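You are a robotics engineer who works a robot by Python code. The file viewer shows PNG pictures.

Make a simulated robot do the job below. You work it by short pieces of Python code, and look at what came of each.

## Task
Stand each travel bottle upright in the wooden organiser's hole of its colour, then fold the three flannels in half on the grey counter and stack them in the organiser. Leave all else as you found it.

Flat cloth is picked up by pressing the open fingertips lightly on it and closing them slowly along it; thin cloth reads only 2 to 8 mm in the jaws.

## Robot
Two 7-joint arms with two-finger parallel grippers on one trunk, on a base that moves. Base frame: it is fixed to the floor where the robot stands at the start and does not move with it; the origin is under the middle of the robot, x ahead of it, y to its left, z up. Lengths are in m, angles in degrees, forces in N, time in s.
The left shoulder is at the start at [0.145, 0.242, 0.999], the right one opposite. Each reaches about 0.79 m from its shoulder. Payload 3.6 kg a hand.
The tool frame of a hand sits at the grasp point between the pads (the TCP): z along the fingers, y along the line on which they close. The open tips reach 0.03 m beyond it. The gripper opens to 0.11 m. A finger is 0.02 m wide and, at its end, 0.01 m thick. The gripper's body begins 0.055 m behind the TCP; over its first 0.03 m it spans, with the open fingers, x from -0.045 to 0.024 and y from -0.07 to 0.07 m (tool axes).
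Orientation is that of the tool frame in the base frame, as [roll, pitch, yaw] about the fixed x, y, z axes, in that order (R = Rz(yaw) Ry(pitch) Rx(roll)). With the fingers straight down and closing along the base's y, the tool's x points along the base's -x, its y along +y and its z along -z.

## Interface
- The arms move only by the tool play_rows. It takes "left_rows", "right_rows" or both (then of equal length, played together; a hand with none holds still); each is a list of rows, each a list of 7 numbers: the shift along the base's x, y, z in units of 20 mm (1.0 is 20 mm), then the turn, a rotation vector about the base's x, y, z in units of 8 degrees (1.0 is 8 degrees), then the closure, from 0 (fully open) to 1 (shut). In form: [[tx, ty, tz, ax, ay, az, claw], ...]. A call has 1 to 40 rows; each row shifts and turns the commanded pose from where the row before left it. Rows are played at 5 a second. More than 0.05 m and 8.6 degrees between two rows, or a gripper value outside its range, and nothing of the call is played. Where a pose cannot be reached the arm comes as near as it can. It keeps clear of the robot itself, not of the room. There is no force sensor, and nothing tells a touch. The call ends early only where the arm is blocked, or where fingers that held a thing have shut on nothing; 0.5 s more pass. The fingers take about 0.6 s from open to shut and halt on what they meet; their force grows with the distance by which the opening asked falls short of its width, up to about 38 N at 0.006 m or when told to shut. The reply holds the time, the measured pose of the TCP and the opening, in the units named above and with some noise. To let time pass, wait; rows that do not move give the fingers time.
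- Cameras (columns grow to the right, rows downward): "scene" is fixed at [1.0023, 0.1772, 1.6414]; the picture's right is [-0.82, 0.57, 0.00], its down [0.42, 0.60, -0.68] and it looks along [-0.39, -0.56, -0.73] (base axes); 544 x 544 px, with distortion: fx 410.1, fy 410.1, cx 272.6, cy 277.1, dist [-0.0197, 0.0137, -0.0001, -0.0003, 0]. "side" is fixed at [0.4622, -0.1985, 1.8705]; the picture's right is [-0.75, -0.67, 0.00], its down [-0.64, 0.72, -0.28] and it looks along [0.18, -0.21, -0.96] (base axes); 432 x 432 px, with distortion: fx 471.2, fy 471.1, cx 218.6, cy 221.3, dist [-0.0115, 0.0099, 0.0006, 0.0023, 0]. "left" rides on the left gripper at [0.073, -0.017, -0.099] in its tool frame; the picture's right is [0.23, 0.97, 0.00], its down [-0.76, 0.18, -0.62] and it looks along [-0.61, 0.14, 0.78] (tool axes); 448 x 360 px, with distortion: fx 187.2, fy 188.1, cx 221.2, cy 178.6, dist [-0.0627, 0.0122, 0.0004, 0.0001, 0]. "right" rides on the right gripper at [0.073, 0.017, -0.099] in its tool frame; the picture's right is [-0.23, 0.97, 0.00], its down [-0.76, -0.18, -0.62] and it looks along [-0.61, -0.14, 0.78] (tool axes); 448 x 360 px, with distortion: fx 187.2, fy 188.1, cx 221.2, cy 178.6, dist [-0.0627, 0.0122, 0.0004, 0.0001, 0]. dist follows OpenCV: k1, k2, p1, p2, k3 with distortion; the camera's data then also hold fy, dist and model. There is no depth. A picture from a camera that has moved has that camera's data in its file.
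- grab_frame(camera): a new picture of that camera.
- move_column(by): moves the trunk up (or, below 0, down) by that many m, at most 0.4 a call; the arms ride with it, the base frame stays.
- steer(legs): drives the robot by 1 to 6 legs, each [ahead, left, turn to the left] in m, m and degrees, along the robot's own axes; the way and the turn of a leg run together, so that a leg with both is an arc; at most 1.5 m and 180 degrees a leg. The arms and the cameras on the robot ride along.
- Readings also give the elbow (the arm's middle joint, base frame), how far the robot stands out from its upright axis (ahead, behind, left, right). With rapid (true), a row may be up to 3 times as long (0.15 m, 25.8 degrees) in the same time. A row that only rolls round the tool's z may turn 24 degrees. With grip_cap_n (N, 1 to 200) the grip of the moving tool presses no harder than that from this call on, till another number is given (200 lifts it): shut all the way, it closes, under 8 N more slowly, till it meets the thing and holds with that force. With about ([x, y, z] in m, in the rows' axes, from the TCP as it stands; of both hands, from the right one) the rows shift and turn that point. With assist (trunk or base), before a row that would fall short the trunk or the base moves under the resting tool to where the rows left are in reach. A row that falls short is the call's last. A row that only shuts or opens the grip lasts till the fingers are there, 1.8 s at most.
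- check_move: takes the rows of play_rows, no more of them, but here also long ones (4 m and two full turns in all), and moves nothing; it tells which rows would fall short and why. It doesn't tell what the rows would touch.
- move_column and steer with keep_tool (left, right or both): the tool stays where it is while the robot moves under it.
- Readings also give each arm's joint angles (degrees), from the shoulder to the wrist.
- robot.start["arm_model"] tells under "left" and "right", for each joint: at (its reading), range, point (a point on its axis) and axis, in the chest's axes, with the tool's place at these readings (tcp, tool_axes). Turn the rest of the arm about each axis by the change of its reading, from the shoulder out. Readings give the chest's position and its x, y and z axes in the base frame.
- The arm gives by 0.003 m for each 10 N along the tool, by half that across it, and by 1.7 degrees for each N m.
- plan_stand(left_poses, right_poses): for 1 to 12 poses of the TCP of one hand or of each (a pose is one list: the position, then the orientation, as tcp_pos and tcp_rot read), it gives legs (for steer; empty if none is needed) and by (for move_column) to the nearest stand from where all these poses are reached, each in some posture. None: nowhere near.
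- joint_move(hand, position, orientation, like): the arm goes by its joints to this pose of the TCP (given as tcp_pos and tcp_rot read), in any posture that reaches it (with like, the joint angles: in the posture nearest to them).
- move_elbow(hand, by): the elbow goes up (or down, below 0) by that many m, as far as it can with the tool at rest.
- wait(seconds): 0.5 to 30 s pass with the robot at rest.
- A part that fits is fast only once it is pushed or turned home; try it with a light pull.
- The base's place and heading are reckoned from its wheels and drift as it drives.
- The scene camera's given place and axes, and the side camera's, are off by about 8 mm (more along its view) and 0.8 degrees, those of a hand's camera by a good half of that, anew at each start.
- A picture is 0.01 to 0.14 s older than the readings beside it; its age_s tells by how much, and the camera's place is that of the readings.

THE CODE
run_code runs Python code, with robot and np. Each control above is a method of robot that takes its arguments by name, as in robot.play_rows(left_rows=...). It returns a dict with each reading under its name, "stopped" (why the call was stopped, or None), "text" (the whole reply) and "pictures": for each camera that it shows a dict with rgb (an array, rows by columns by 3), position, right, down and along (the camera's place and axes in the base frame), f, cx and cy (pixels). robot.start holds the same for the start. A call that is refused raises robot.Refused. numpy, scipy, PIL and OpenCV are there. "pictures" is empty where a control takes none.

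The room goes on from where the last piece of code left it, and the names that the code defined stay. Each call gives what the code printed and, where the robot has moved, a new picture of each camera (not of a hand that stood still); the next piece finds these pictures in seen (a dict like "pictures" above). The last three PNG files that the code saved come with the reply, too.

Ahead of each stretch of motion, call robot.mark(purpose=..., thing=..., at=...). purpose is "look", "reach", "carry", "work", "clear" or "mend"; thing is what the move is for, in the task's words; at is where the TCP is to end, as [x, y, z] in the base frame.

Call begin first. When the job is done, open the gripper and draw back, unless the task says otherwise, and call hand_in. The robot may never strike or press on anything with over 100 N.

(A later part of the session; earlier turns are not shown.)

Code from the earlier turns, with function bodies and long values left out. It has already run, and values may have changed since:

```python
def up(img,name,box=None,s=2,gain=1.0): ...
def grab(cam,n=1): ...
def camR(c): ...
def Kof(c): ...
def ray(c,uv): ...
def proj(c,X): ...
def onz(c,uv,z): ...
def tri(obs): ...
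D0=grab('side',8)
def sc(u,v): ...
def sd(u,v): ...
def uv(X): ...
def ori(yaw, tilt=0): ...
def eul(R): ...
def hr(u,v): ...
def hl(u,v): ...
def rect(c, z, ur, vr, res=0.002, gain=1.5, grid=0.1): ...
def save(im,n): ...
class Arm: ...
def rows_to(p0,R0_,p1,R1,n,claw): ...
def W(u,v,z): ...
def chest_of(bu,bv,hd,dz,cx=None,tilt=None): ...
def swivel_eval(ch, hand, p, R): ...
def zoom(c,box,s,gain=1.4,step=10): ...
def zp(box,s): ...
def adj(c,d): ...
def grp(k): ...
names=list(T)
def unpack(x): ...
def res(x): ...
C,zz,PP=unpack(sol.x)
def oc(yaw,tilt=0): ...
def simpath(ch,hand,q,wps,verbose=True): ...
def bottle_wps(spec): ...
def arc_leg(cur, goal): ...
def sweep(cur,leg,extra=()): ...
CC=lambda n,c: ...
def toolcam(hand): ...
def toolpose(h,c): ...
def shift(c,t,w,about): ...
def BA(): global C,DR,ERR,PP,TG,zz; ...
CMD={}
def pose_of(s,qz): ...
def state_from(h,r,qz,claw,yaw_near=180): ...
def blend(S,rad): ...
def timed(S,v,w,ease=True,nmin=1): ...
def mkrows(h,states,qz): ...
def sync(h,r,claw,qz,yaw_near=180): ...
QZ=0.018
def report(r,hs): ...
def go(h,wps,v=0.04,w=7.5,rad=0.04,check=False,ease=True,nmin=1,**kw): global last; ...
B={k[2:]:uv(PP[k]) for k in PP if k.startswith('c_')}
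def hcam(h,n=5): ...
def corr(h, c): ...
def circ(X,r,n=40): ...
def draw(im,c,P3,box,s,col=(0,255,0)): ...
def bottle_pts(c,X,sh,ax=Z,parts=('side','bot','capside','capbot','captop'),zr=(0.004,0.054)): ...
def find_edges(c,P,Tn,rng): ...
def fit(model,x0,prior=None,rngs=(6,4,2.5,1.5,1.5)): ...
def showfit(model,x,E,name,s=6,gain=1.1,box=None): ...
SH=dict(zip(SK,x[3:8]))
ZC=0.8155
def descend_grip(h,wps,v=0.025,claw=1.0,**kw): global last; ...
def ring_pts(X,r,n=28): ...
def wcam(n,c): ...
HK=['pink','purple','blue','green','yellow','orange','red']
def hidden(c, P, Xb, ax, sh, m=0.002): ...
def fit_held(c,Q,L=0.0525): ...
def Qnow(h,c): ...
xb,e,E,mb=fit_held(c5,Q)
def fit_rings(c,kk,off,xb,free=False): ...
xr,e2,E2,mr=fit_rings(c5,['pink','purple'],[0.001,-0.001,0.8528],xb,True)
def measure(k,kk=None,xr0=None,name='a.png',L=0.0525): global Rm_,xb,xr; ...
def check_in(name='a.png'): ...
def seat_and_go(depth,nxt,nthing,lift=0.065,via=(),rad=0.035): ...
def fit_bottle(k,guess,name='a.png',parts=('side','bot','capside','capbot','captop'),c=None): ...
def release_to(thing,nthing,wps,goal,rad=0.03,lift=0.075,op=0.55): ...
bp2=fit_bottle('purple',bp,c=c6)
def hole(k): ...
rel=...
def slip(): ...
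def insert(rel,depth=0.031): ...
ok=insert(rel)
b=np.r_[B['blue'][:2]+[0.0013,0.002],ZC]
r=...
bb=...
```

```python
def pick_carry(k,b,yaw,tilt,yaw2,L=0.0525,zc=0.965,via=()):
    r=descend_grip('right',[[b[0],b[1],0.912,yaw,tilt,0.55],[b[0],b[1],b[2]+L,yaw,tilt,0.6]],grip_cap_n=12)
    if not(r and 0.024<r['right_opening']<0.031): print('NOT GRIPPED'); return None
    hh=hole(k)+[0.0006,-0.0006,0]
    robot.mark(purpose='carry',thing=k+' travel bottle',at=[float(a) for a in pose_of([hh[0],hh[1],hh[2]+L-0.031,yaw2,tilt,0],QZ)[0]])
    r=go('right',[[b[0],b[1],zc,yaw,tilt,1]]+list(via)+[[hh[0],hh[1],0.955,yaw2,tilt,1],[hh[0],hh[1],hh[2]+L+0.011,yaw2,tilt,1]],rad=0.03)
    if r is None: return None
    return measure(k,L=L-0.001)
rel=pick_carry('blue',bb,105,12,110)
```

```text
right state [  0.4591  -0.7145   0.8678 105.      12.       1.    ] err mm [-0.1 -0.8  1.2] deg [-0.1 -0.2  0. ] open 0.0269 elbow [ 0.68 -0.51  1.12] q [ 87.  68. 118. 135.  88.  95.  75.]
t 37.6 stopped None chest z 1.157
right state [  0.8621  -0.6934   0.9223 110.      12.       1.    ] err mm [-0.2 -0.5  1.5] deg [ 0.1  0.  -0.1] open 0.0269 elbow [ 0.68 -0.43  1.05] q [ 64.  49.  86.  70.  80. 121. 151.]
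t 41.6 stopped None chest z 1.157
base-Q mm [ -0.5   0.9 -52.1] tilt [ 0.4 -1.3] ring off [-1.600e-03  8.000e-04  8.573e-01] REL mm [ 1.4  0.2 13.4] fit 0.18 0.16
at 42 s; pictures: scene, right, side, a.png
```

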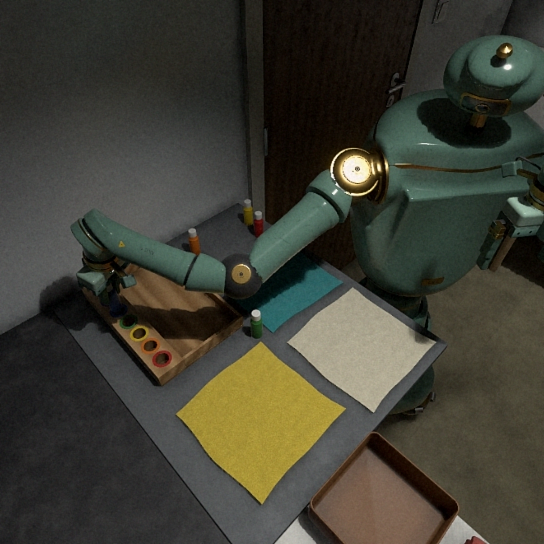

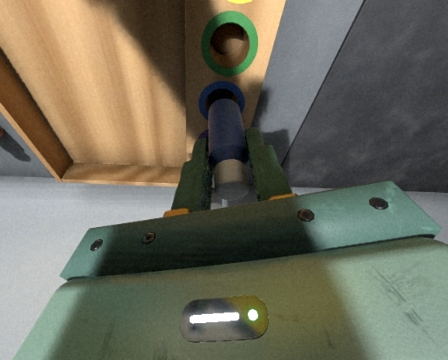

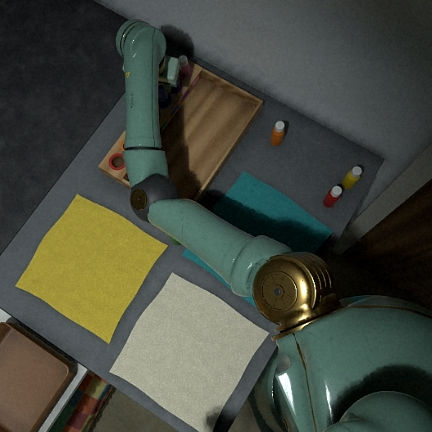

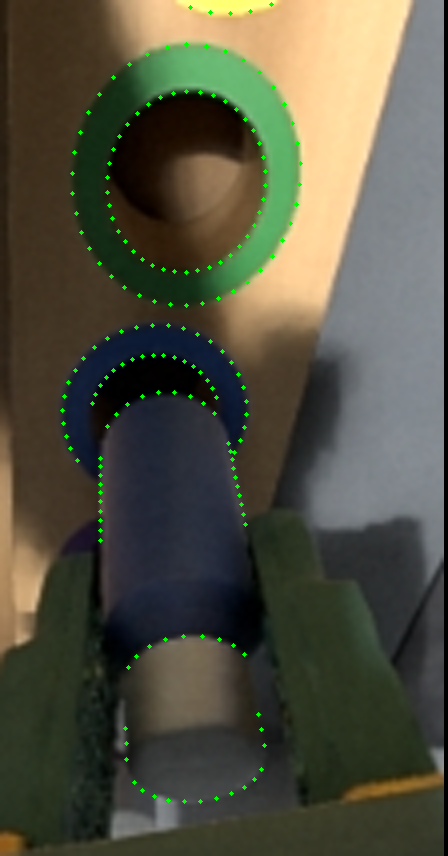

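```python
ok=insert(rel-[0,0.0006,0]); print(ok)
b=np.r_[B['green'][:2]+[0.0,0.001],ZC]
s=CMD['right']['s'].copy(); s[2]+=0.075
for y,t in ((140,0),(120,0),(140,-8),(110,5)):
    print(y,t); go('right',[s,[b[0]+0.02,b[1]-0.02,0.96,y,t,0.55],[b[0],b[1],0.93,y,t,0.55],[b[0],b[1],0.868,y,t,0.55],[b[0],b[1],0.96,y,t,0.55],[0.86,-0.646,0.955,112,t,1],[0.86,-0.646,0.878,112,t,1]],check=True)
```

```text
right state [  0.8608  -0.693    0.8999 110.      12.       1.    ] err mm [-0.8 -0.2  0.9] deg [ 0.1  0.  -0.1] open 0.0269 elbow [ 0.67 -0.43  1.04] q [ 61.  48.  90.  70.  84. 118. 153.]
t 43.0 stopped None chest z 1.1569
slip px 0.1
right state [  0.8608  -0.693    0.8779 110.      12.       1.    ] err mm [ 0.2 -0.4  2.2] deg [-0.  0. -0.] open 0.0269 elbow [ 0.67 -0.43  1.03] q [ 59.  47.  92.  69.  86. 114. 156.]
t 43.9 stopped None chest z 1.157
slip px 0.15
True
140 0
CHECK 24 every row is in reach
120 0
CHECK 24 every row is in reach
140 -8
CHECK 24 every row is in reach
110 5
CHECK 24 every row is in reach
at 44 s; pictures: scene, right, side, b.png
```

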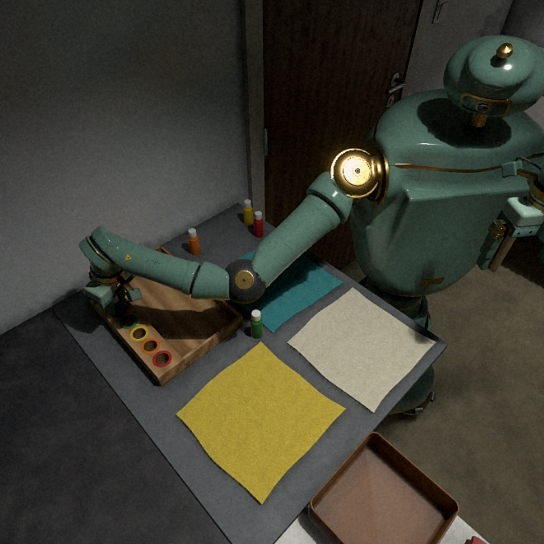

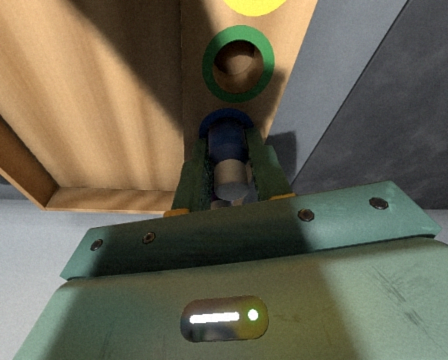

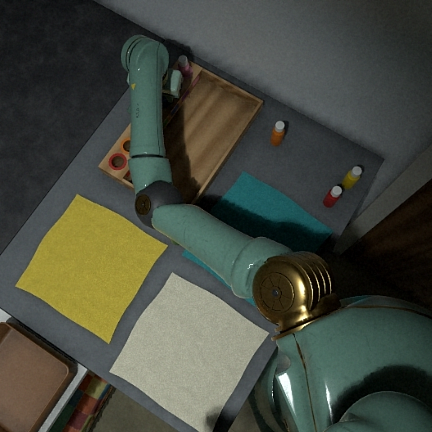

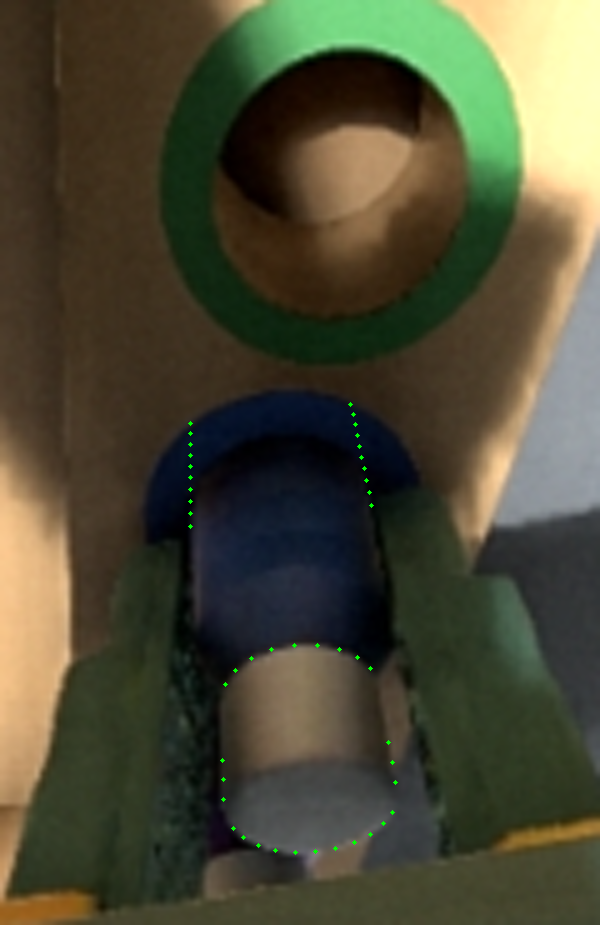

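```python
r=release_to('blue travel bottle','green travel bottle',[[b[0]+0.015,b[1]-0.015,0.96,115,4,0.55],[b[0],b[1],0.93,115,4,0.55]],[b[0],b[1],0.869,115,4,0])
if r: bb=fit_bottle('green',b)
```

```text
opened 0.0499
right state [  0.6462  -0.4262   0.93   115.       4.       0.55  ] err mm [-0.4 -0.5  1.7] deg [-0.2  0.1 -0.1] open 0.0499 elbow [ 0.54 -0.16  1.05] q [ 80.  -8.  82. 141.  51. 132. 122.]
t 47.6 stopped None chest z 1.1574
green [ 0.6456 -0.4272  0.8177] shift mm [-0.6 -1.   2.2] 0.3
at 48 s; pictures: scene, right, side, b.png, a.png
```

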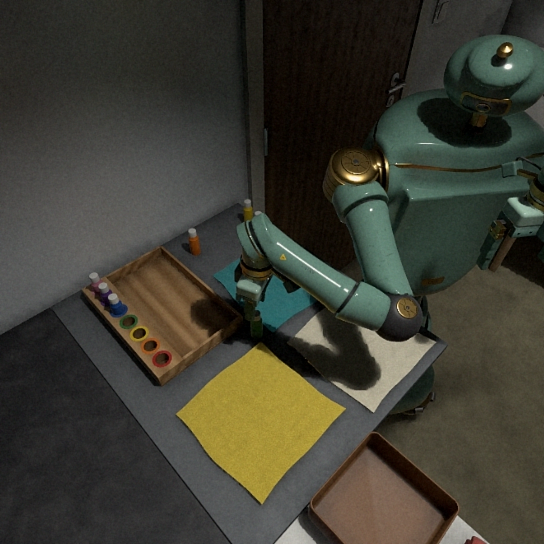

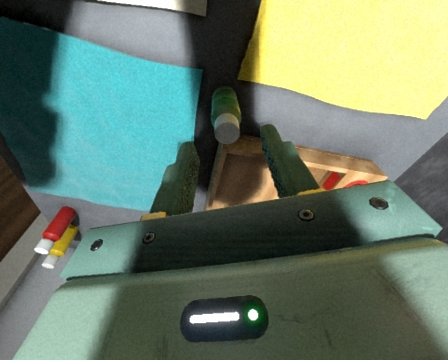

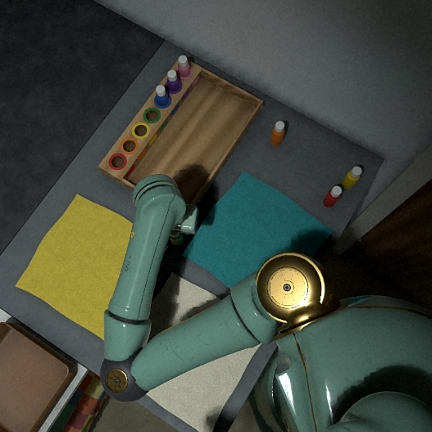

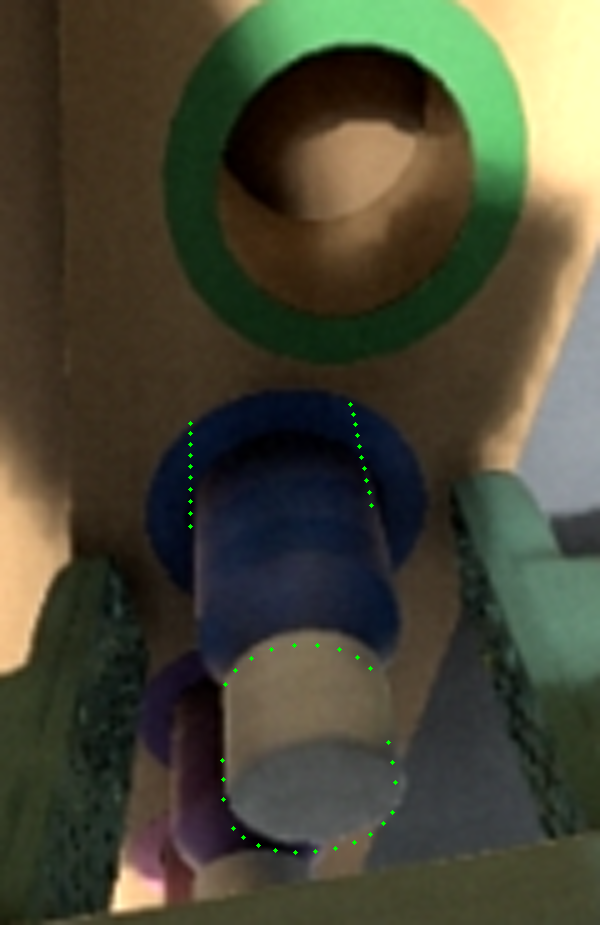

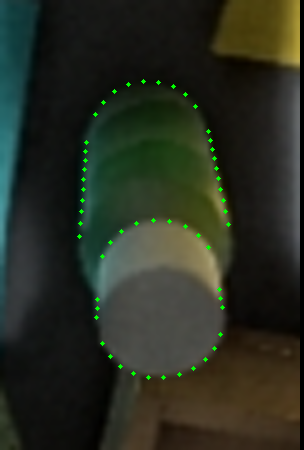

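```python
rel=pick_carry('green',bb-[0,0,0.0015],115,4,110)
```

```text
right state [  0.6456  -0.4272   0.8687 115.       4.       1.    ] err mm [ 0.2 -0.4  1.8] deg [-0.1  0.2 -0.1] open 0.0269 elbow [ 0.51 -0.17  0.99] q [ 67. -11.  87. 138.  64. 136. 127.]
t 50.6 stopped None chest z 1.1574
right state [  0.8604  -0.6462   0.9208 110.       4.       1.    ] err mm [-0.2 -1.   1.5] deg [-0.2 -0.1  0.1] open 0.0269 elbow [ 0.68 -0.41  1.06] q [ 69.  47.  85.  71.  72. 130. 145.]
t 53.5 stopped None chest z 1.1564
base-Q mm [ -0.1  -0.1 -51.9] tilt [-0.1  0.2] ring off [-1.900e-03  6.000e-04  8.564e-01] REL mm [ 0.5 -1.6 12.9] fit 0.32 0.16
at 54 s; pictures: scene, right, side, a.png
```

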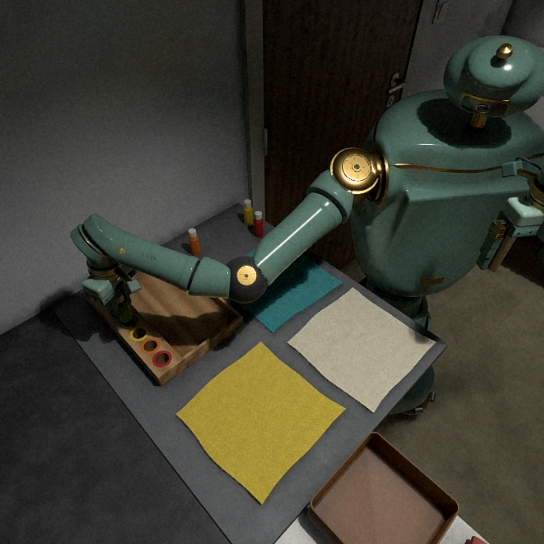

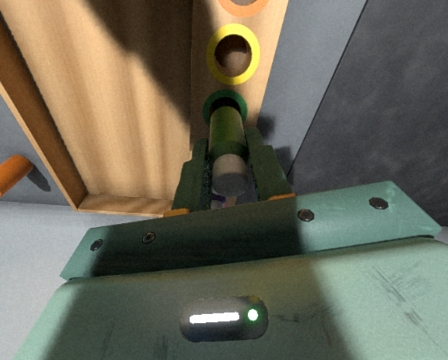

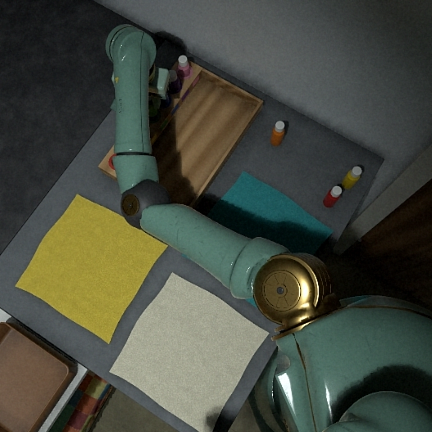

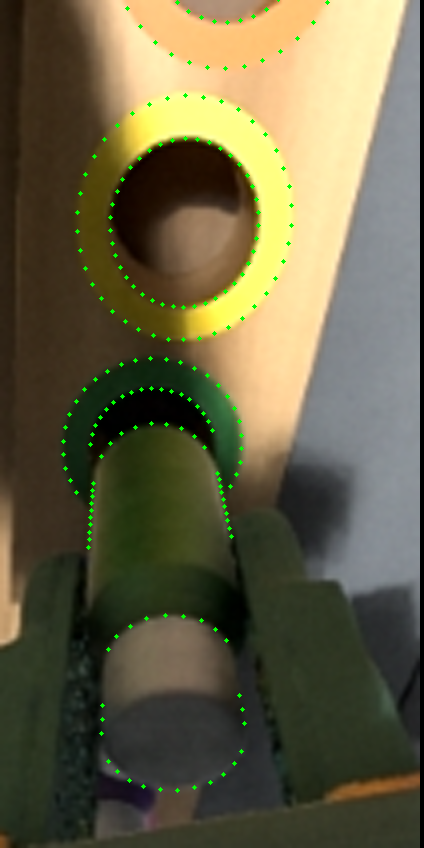

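```python
ok=insert(rel); print(ok)
if ok:
    b=np.r_[B['yellow'][:2]+[0.0008,0.0015],ZC]
    r=release_to('green travel bottle','yellow travel bottle',[[b[0]+0.03,b[1],0.97,100,12,0.55],[b[0],b[1],0.93,100,12,0.55]],[b[0],b[1],0.869,100,12,0])
    if r: bb=fit_bottle('yellow',b)
```

```text
right state [  0.8599  -0.6447   0.8989 110.       4.       1.    ] err mm [-0.3  0.3  1.4] deg [-0.1 -0.2  0. ] open 0.0269 elbow [ 0.68 -0.41  1.04] q [ 66.  45.  88.  71.  76. 128. 148.]
t 54.8 stopped None chest z 1.1563
slip px 0.2
right state [  0.8599  -0.6447   0.8769 110.       4.       1.    ] err mm [ 0.7 -0.2  2.4] deg [-0.1 -0.2  0.1] open 0.0269 elbow [ 0.67 -0.41  1.03] q [ 63.  45.  90.  70.  80. 125. 151.]
t 55.7 stopped None chest z 1.1564
slip px 0.2
True
opened 0.0499
right state [  0.3765  -0.7566   0.93   100.      12.       0.55  ] err mm [-0.2  0.7  1. ] deg [ 0.  -0.1  0.1] open 0.0499 elbow [ 0.63 -0.6   1.15] q [ 91.  87. 103. 130.  72. 104.  65.]
t 60.3 stopped None chest z 1.1576
yellow [ 0.3772 -0.7548  0.8154] shift mm [ 0.7  1.8 -0.1] 0.26
at 60 s; pictures: scene, right, side, b.png, a.png
```

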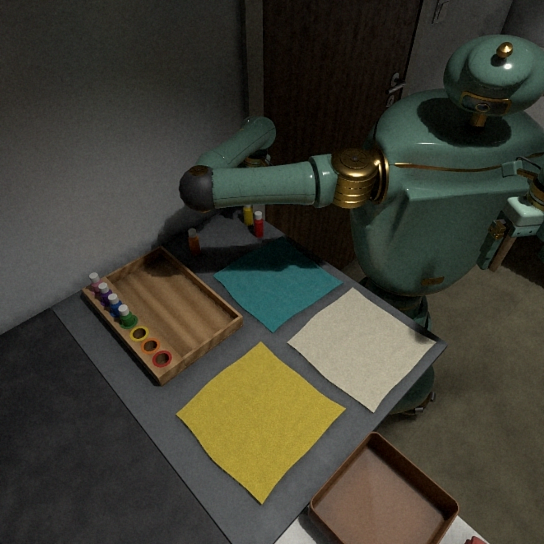

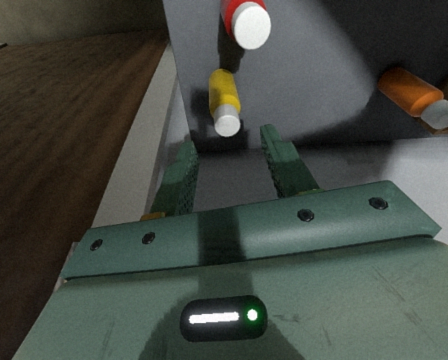

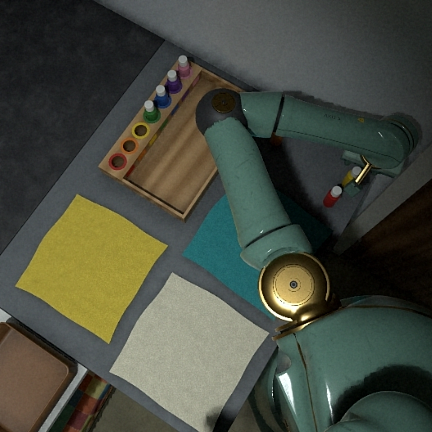

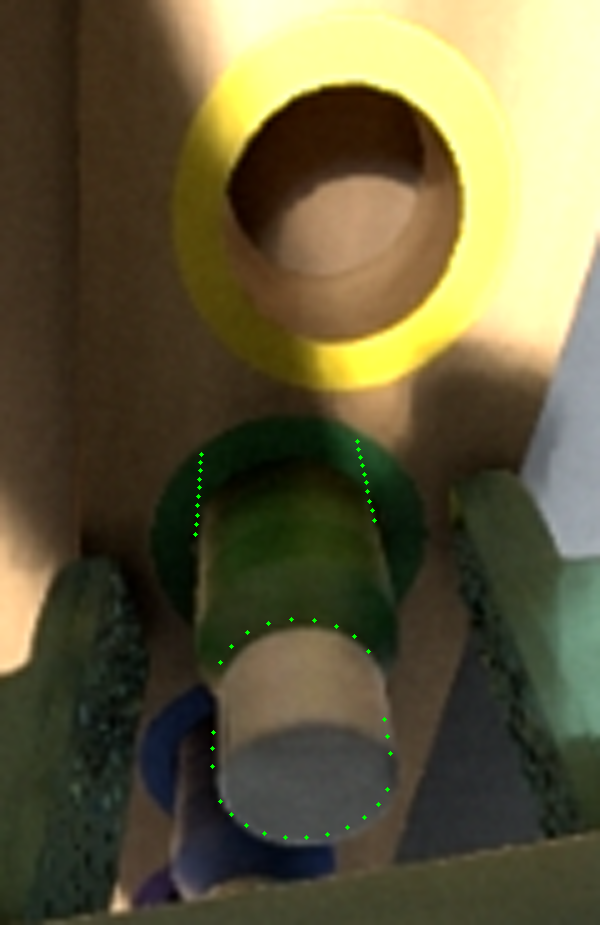

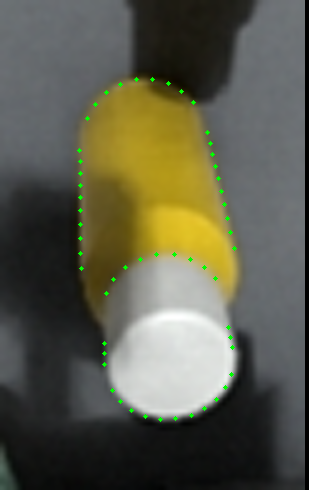

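```python
rel=pick_carry('yellow',bb-[0,0.0005,0.001],100,12,110,zc=0.975)
```

```text
right state [  0.3772  -0.7553   0.8669 100.      12.       1.    ] err mm [ 0.1 -0.2  2.1] deg [ 0.  -0.1  0.1] open 0.0269 elbow [ 0.63 -0.6   1.15] q [ 97.  89. 110. 128.  87.  90.  68.]
t 63.6 stopped None chest z 1.1576
right state [  0.8601  -0.5988   0.9199 110.      12.       1.    ] err mm [0.7 0.2 2.1] deg [-0.   0.1  0.1] open 0.0269 elbow [ 0.66 -0.37  1.01] q [ 62.  35.  78.  83.  75. 134. 148.]
t 68.3 stopped None chest z 1.1559
base-Q mm [ -0.4   0.3 -53.8] tilt [ 0.5 -1.2] ring off [-1.500e-03  1.000e-04  8.587e-01] REL mm [0.3 0.3 8.7] fit 0.18 0.2
at 68 s; pictures: scene, right, side, a.png
```

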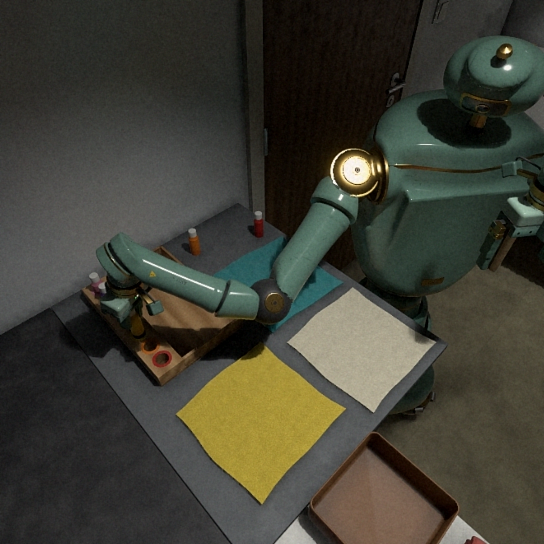

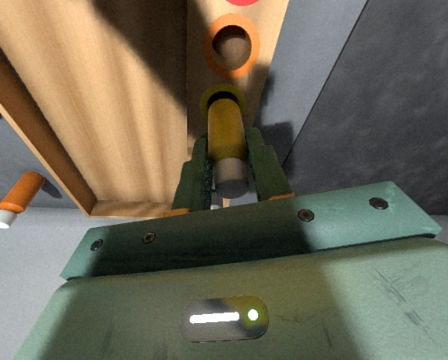

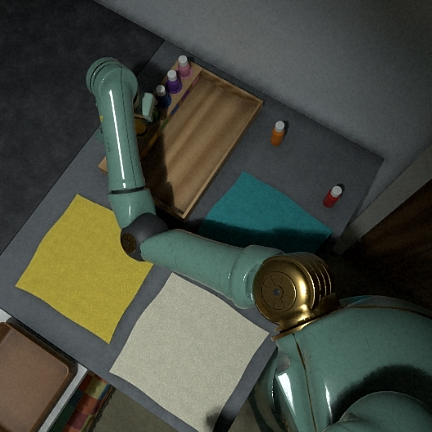

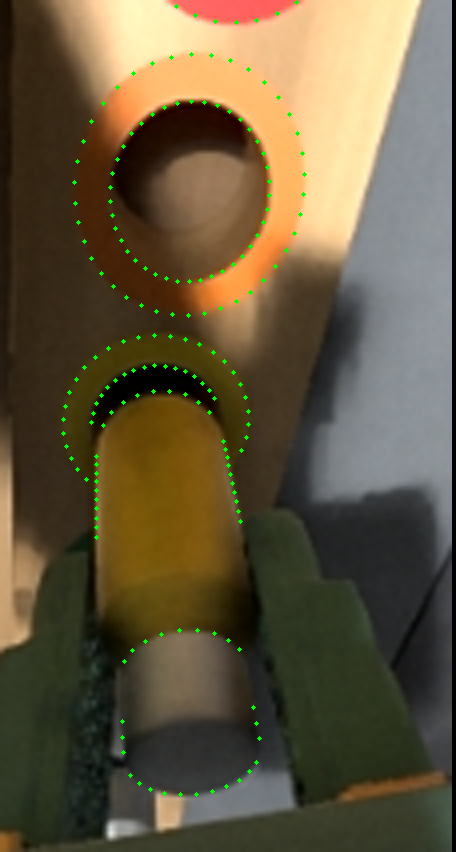

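```python
ok=insert(rel-[0,0.0004,0]); print(ok)
if ok:
    b=np.r_[B['orange'][:2]+[0.001,0.002],ZC]
    r=release_to('yellow travel bottle','orange travel bottle',[[b[0]+0.025,b[1]+0.015,0.965,105,12,0.55],[b[0],b[1],0.93,105,12,0.55]],[b[0],b[1],0.869,105,12,0])
    if r: bb=fit_bottle('orange',b)
```

```text
right state [  0.8598  -0.5988   0.9022 110.      12.       1.    ] err mm [ 0.4 -0.4  2.4] deg [-0.   0.   0.1] open 0.0269 elbow [ 0.66 -0.37  1.  ] q [ 60.  35.  79.  83.  79. 132. 151.]
t 69.6 stopped None chest z 1.1559
slip px 0.2
right state [  0.8598  -0.5988   0.8802 110.      12.       1.    ] err mm [ 1.  -0.1  1.7] deg [-0.   0.   0.1] open 0.0269 elbow [ 0.65 -0.37  0.99] q [ 56.  34.  81.  82.  83. 129. 154.]
t 70.6 stopped None chest z 1.1559
slip px 0.25
True
opened 0.0499
right state [  0.5786  -0.7631   0.93   105.      12.       0.55  ] err mm [ 0.  -0.1  2.1] deg [-0.3 -0.1  0.2] open 0.0499 elbow [ 0.68 -0.46  1.08] q [ 72.  57. 107. 117.  71. 115.  98.]
t 74.2 stopped None chest z 1.1568
orange [ 0.5782 -0.7633  0.8148] shift mm [-0.4 -0.2 -0.7] 0.34
at 74 s; pictures: scene, right, side, b.png, a.png
```

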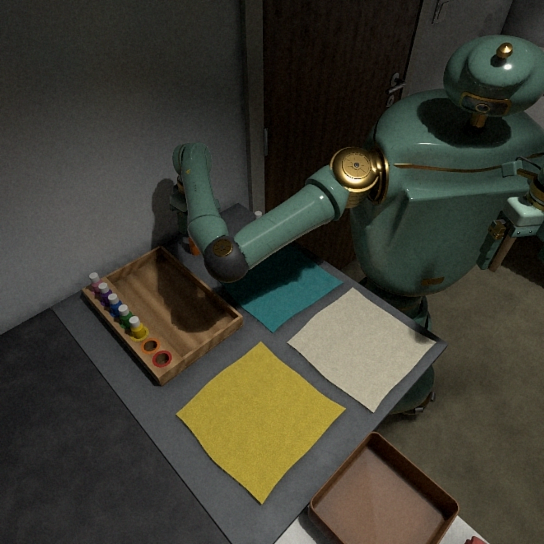

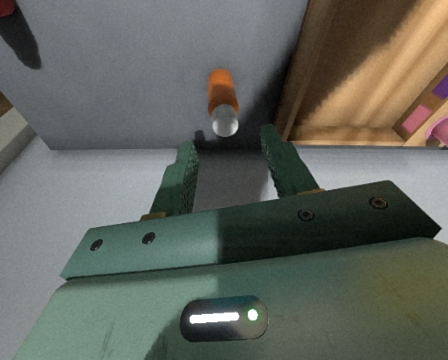

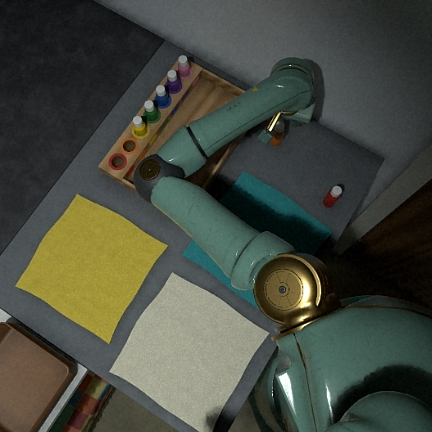

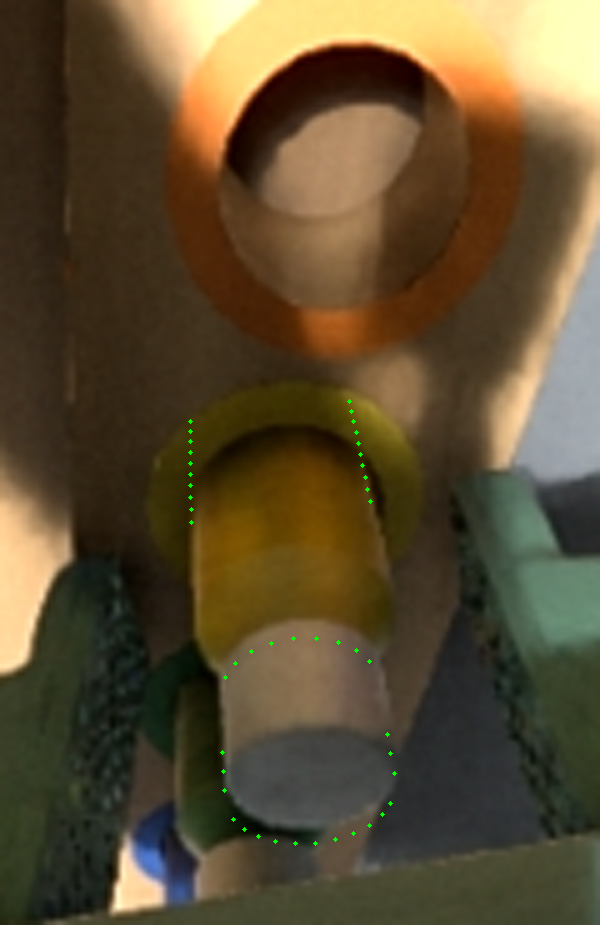

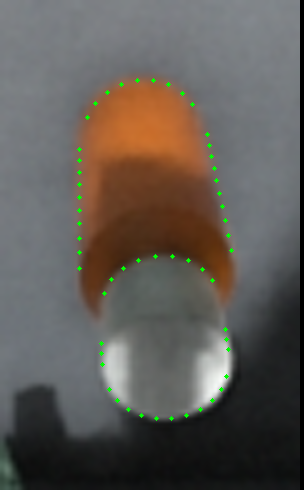

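```python
rel=pick_carry('orange',bb-[0,0,0.001],105,12,110,zc=0.96,via=[[0.79,-0.575,0.965,109,12,1]])
```

```text
right state [  0.5782  -0.7633   0.8663 105.      12.       1.    ] err mm [ 0.6 -0.2  2. ] deg [-0.3  0.1  0.3] open 0.0269 elbow [ 0.68 -0.45  1.05] q [ 67.  54. 120. 115.  83. 105. 104.]
t 77.4 stopped None chest z 1.1568
right state [  0.8605  -0.5517   0.9222 110.      12.       1.    ] err mm [ 0.2 -0.8  2.2] deg [-0.1 -0.  -0. ] open 0.0269 elbow [ 0.65 -0.34  1.  ] q [ 62.  30.  74.  87.  72. 138. 149.]
t 80.6 stopped None chest z 1.1568
base-Q mm [ -0.4   0.7 -51.1] tilt [ 0.1 -0.8] ring off [-1.500e-03 -6.000e-04  8.583e-01] REL mm [ 0.3  0.  13.8] fit 0.15 0.2
at 81 s; pictures: scene, right, side, a.png
```

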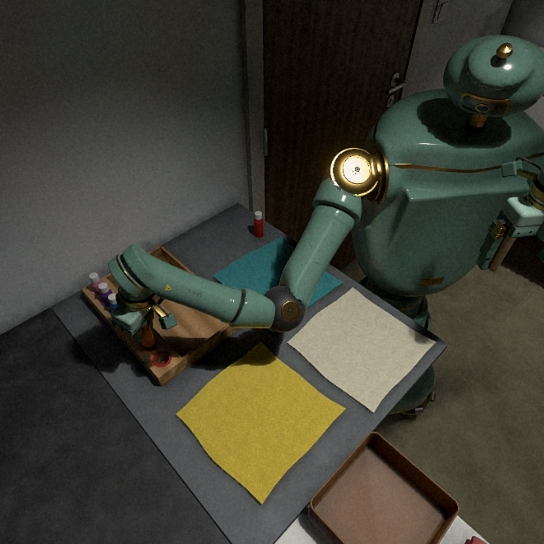

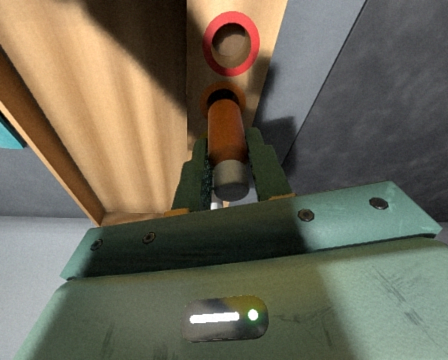

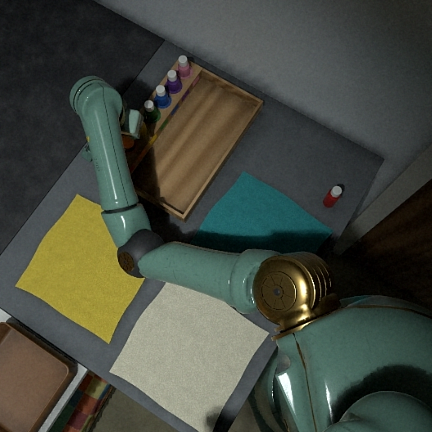

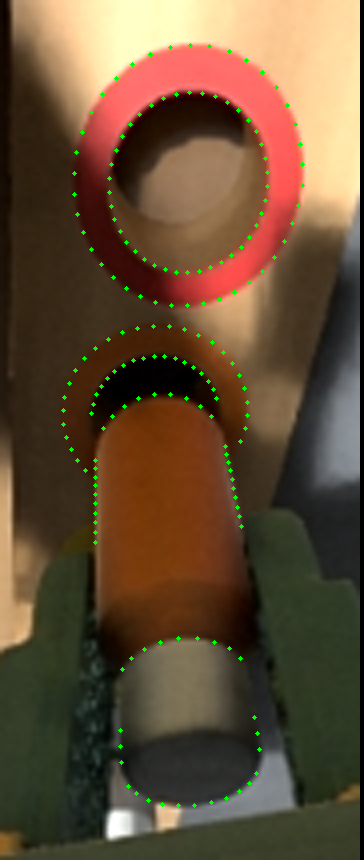

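```python
ok=insert(rel-[0,0.0003,0]); print(ok)
if ok:
    b=np.r_[B['red'][:2]+[0.001,0.002],ZC]
    r=release_to('orange travel bottle','red travel bottle',[[b[0]+0.03,b[1],0.955,108,3,0.55],[b[0],b[1],0.925,108,3,0.55]],[b[0],b[1],0.869,108,3,0])
    if r: bb=fit_bottle('red',b)
```

```text
right state [  0.8602  -0.5514   0.8995 110.      12.       1.    ] err mm [ 0.4 -0.7  2.3] deg [-0.  -0.1  0. ] open 0.0269 elbow [ 0.64 -0.34  0.99] q [ 58.  29.  75.  87.  77. 137. 152.]
t 82.0 stopped None chest z 1.1568
slip px 0.15
right state [  0.8602  -0.5514   0.8775 110.      12.       1.    ] err mm [-0.  -0.4  2.4] deg [-0.1 -0.3  0.1] open 0.0269 elbow [ 0.63 -0.35  0.97] q [ 55.  28.  76.  86.  82. 135. 156.]
t 83.0 stopped None chest z 1.1569
slip px 0.25
True
opened 0.0499
right state [  0.3925  -0.6914   0.925  108.       3.       0.55  ] err mm [0.6 0.3 2.2] deg [-0.2 -0.   0.1] open 0.0499 elbow [ 0.65 -0.56  1.14] q [ 92.  80. 102. 137.  62. 108.  55.]
t 87.4 stopped None chest z 1.1568
red [ 0.393  -0.6909  0.8134] shift mm [ 0.5  0.4 -2.1] 0.31
at 87 s; pictures: scene, right, side, b.png, a.png
```

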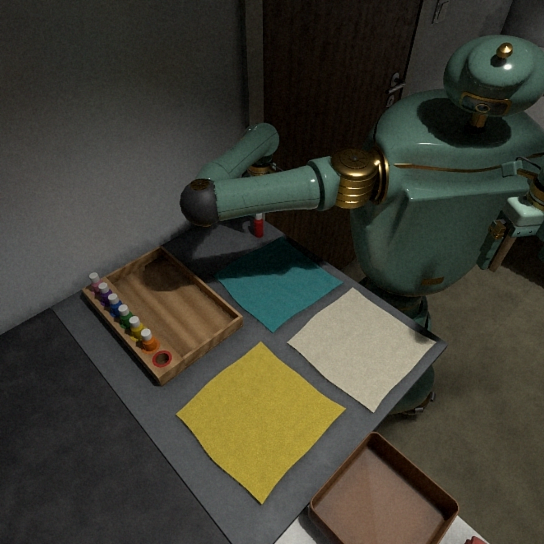

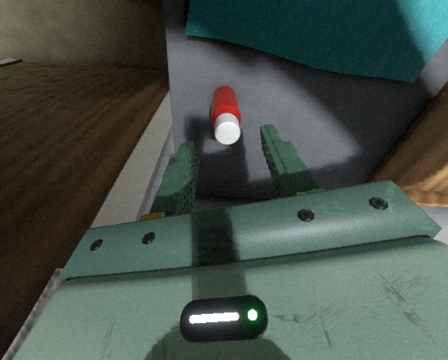

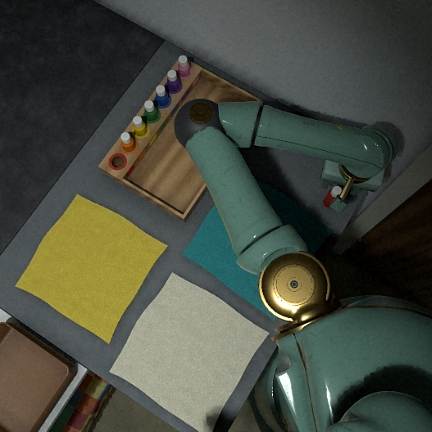

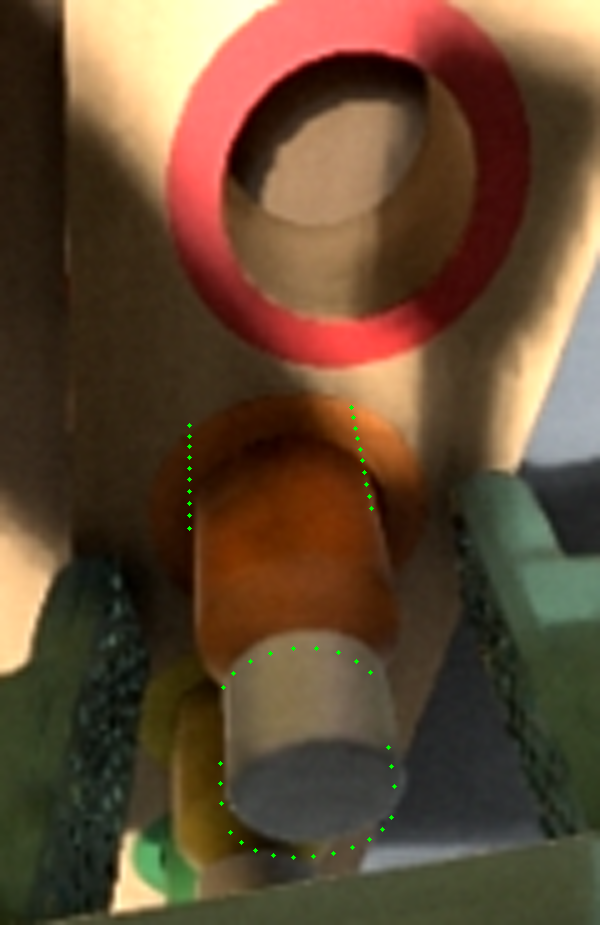

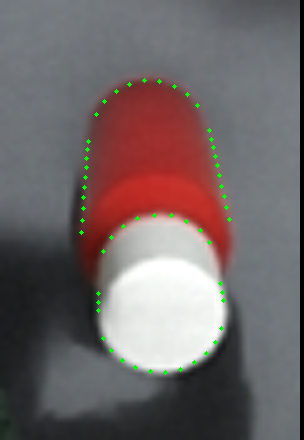

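```python
rel=pick_carry('red',bb-[0.0004,0,0.0005],108,3,115,zc=0.95,via=[[0.79,-0.535,0.955,113,3,1]])
```

```text
right state [  0.3926  -0.6909   0.8654 108.       3.       1.    ] err mm [ 0.7 -0.4  2.5] deg [-0.3  0.1  0.1] open 0.0268 elbow [ 0.65 -0.57  1.14] q [ 96.  81. 111. 135.  78.  93.  60.]
t 90.8 stopped None chest z 1.1569
right state [  0.8605  -0.5048   0.9218 115.       3.       1.    ] err mm [-0.2 -0.4  1.3] deg [-0.1 -0.1  0.1] open 0.0268 elbow [ 0.66 -0.31  1.04] q [ 72.  27.  77.  86.  64. 140. 142.]
t 94.8 stopped None chest z 1.1575
base-Q mm [ -0.8   0.6 -52.2] tilt [ 0.7 -0.6] ring off [-0.0018 -0.0011  0.8569] REL mm [-0.4  0.1 12.9] fit 0.24 0.17
at 95 s; pictures: scene, right, side, a.png
```

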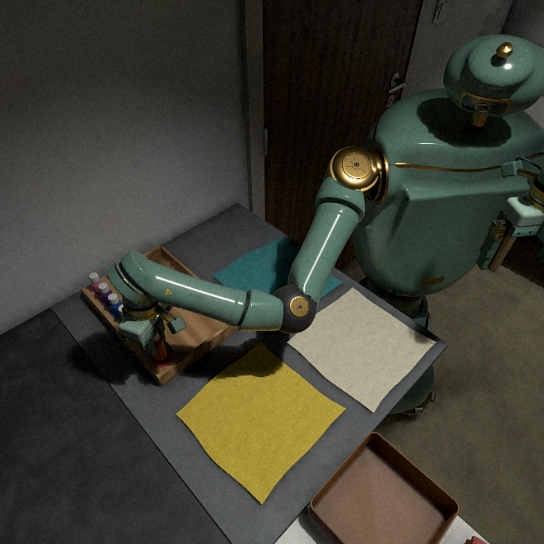

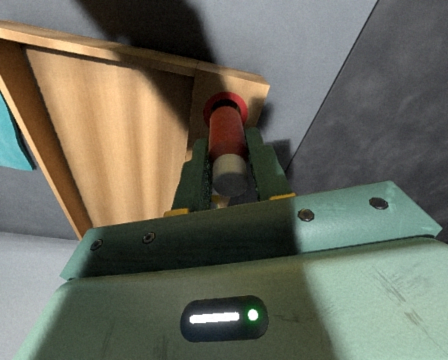

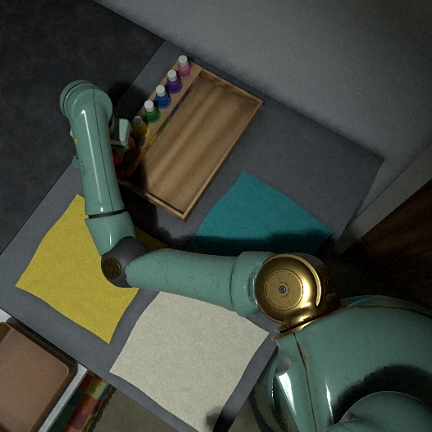

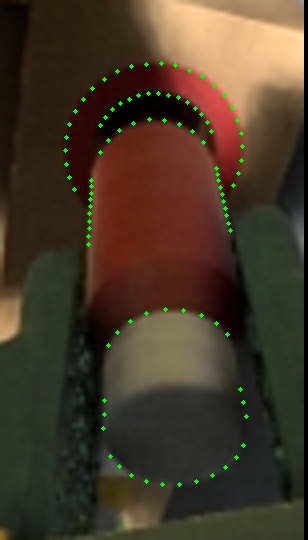

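```python
ok=insert(rel-[0,0.0003,0]); print(ok)
S7=grab('scene',6); D7=grab('side',6)
save(np.hstack([rect(wcam('side',D0),0.817,(0.30,1.0),(-0.88,-0.06),res=0.001,grid=0.05,gain=1.3)]),'a.png')
for k in names:
    if grp(k) in('cloth','rim','plate','ctr'): print(k,uv(PP[k]).round(3))
```

```text
right state [  0.8609  -0.5046   0.8999 115.       3.       1.    ] err mm [ 0.4 -0.8  1.3] deg [-0.  -0.1  0.2] open 0.0268 elbow [ 0.65 -0.31  1.02] q [ 68.  26.  77.  85.  69. 140. 144.]
t 96.2 stopped None chest z 1.1575
slip px 0.2
right state [  0.8609  -0.5046   0.8779 115.       3.       1.    ] err mm [-0.2 -0.5  1.4] deg [ 0.1 -0.2  0.2] open 0.0268 elbow [ 0.64 -0.32  1.  ] q [ 64.  26.  78.  84.  74. 139. 147.]
t 97.1 stopped None chest z 1.1575
slip px 0.35
True
teal_a [ 0.603 -0.652  0.817]
teal_b [ 0.351 -0.636  0.817]
teal_c [ 0.363 -0.385  0.817]
teal_d [ 0.616 -0.401  0.817]
wh_a [ 0.613 -0.357  0.817]
wh_b [ 0.359 -0.359  0.817]
wh_d [ 0.609 -0.104  0.817]
ye_a [ 0.911 -0.393  0.817]
ye_b [ 0.655 -0.403  0.817]
ye_c [ 0.643 -0.151  0.817]
ye_d [ 0.898 -0.141  0.817]
o1 [ 0.894 -0.824  0.851]
o2 [ 0.652 -0.824  0.849]
o3 [ 0.653 -0.469  0.849]
o4 [ 0.894 -0.469  0.851]
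ctr_fr [ 0.329 -0.861  0.814]
ctr_bk [ 0.973 -0.863  0.814]
wh_c [ 0.356 -0.106  0.817]
ctr_fl [ 0.33  -0.085  0.814]
at 97 s; pictures: scene, right, side, b.png, a.png
```

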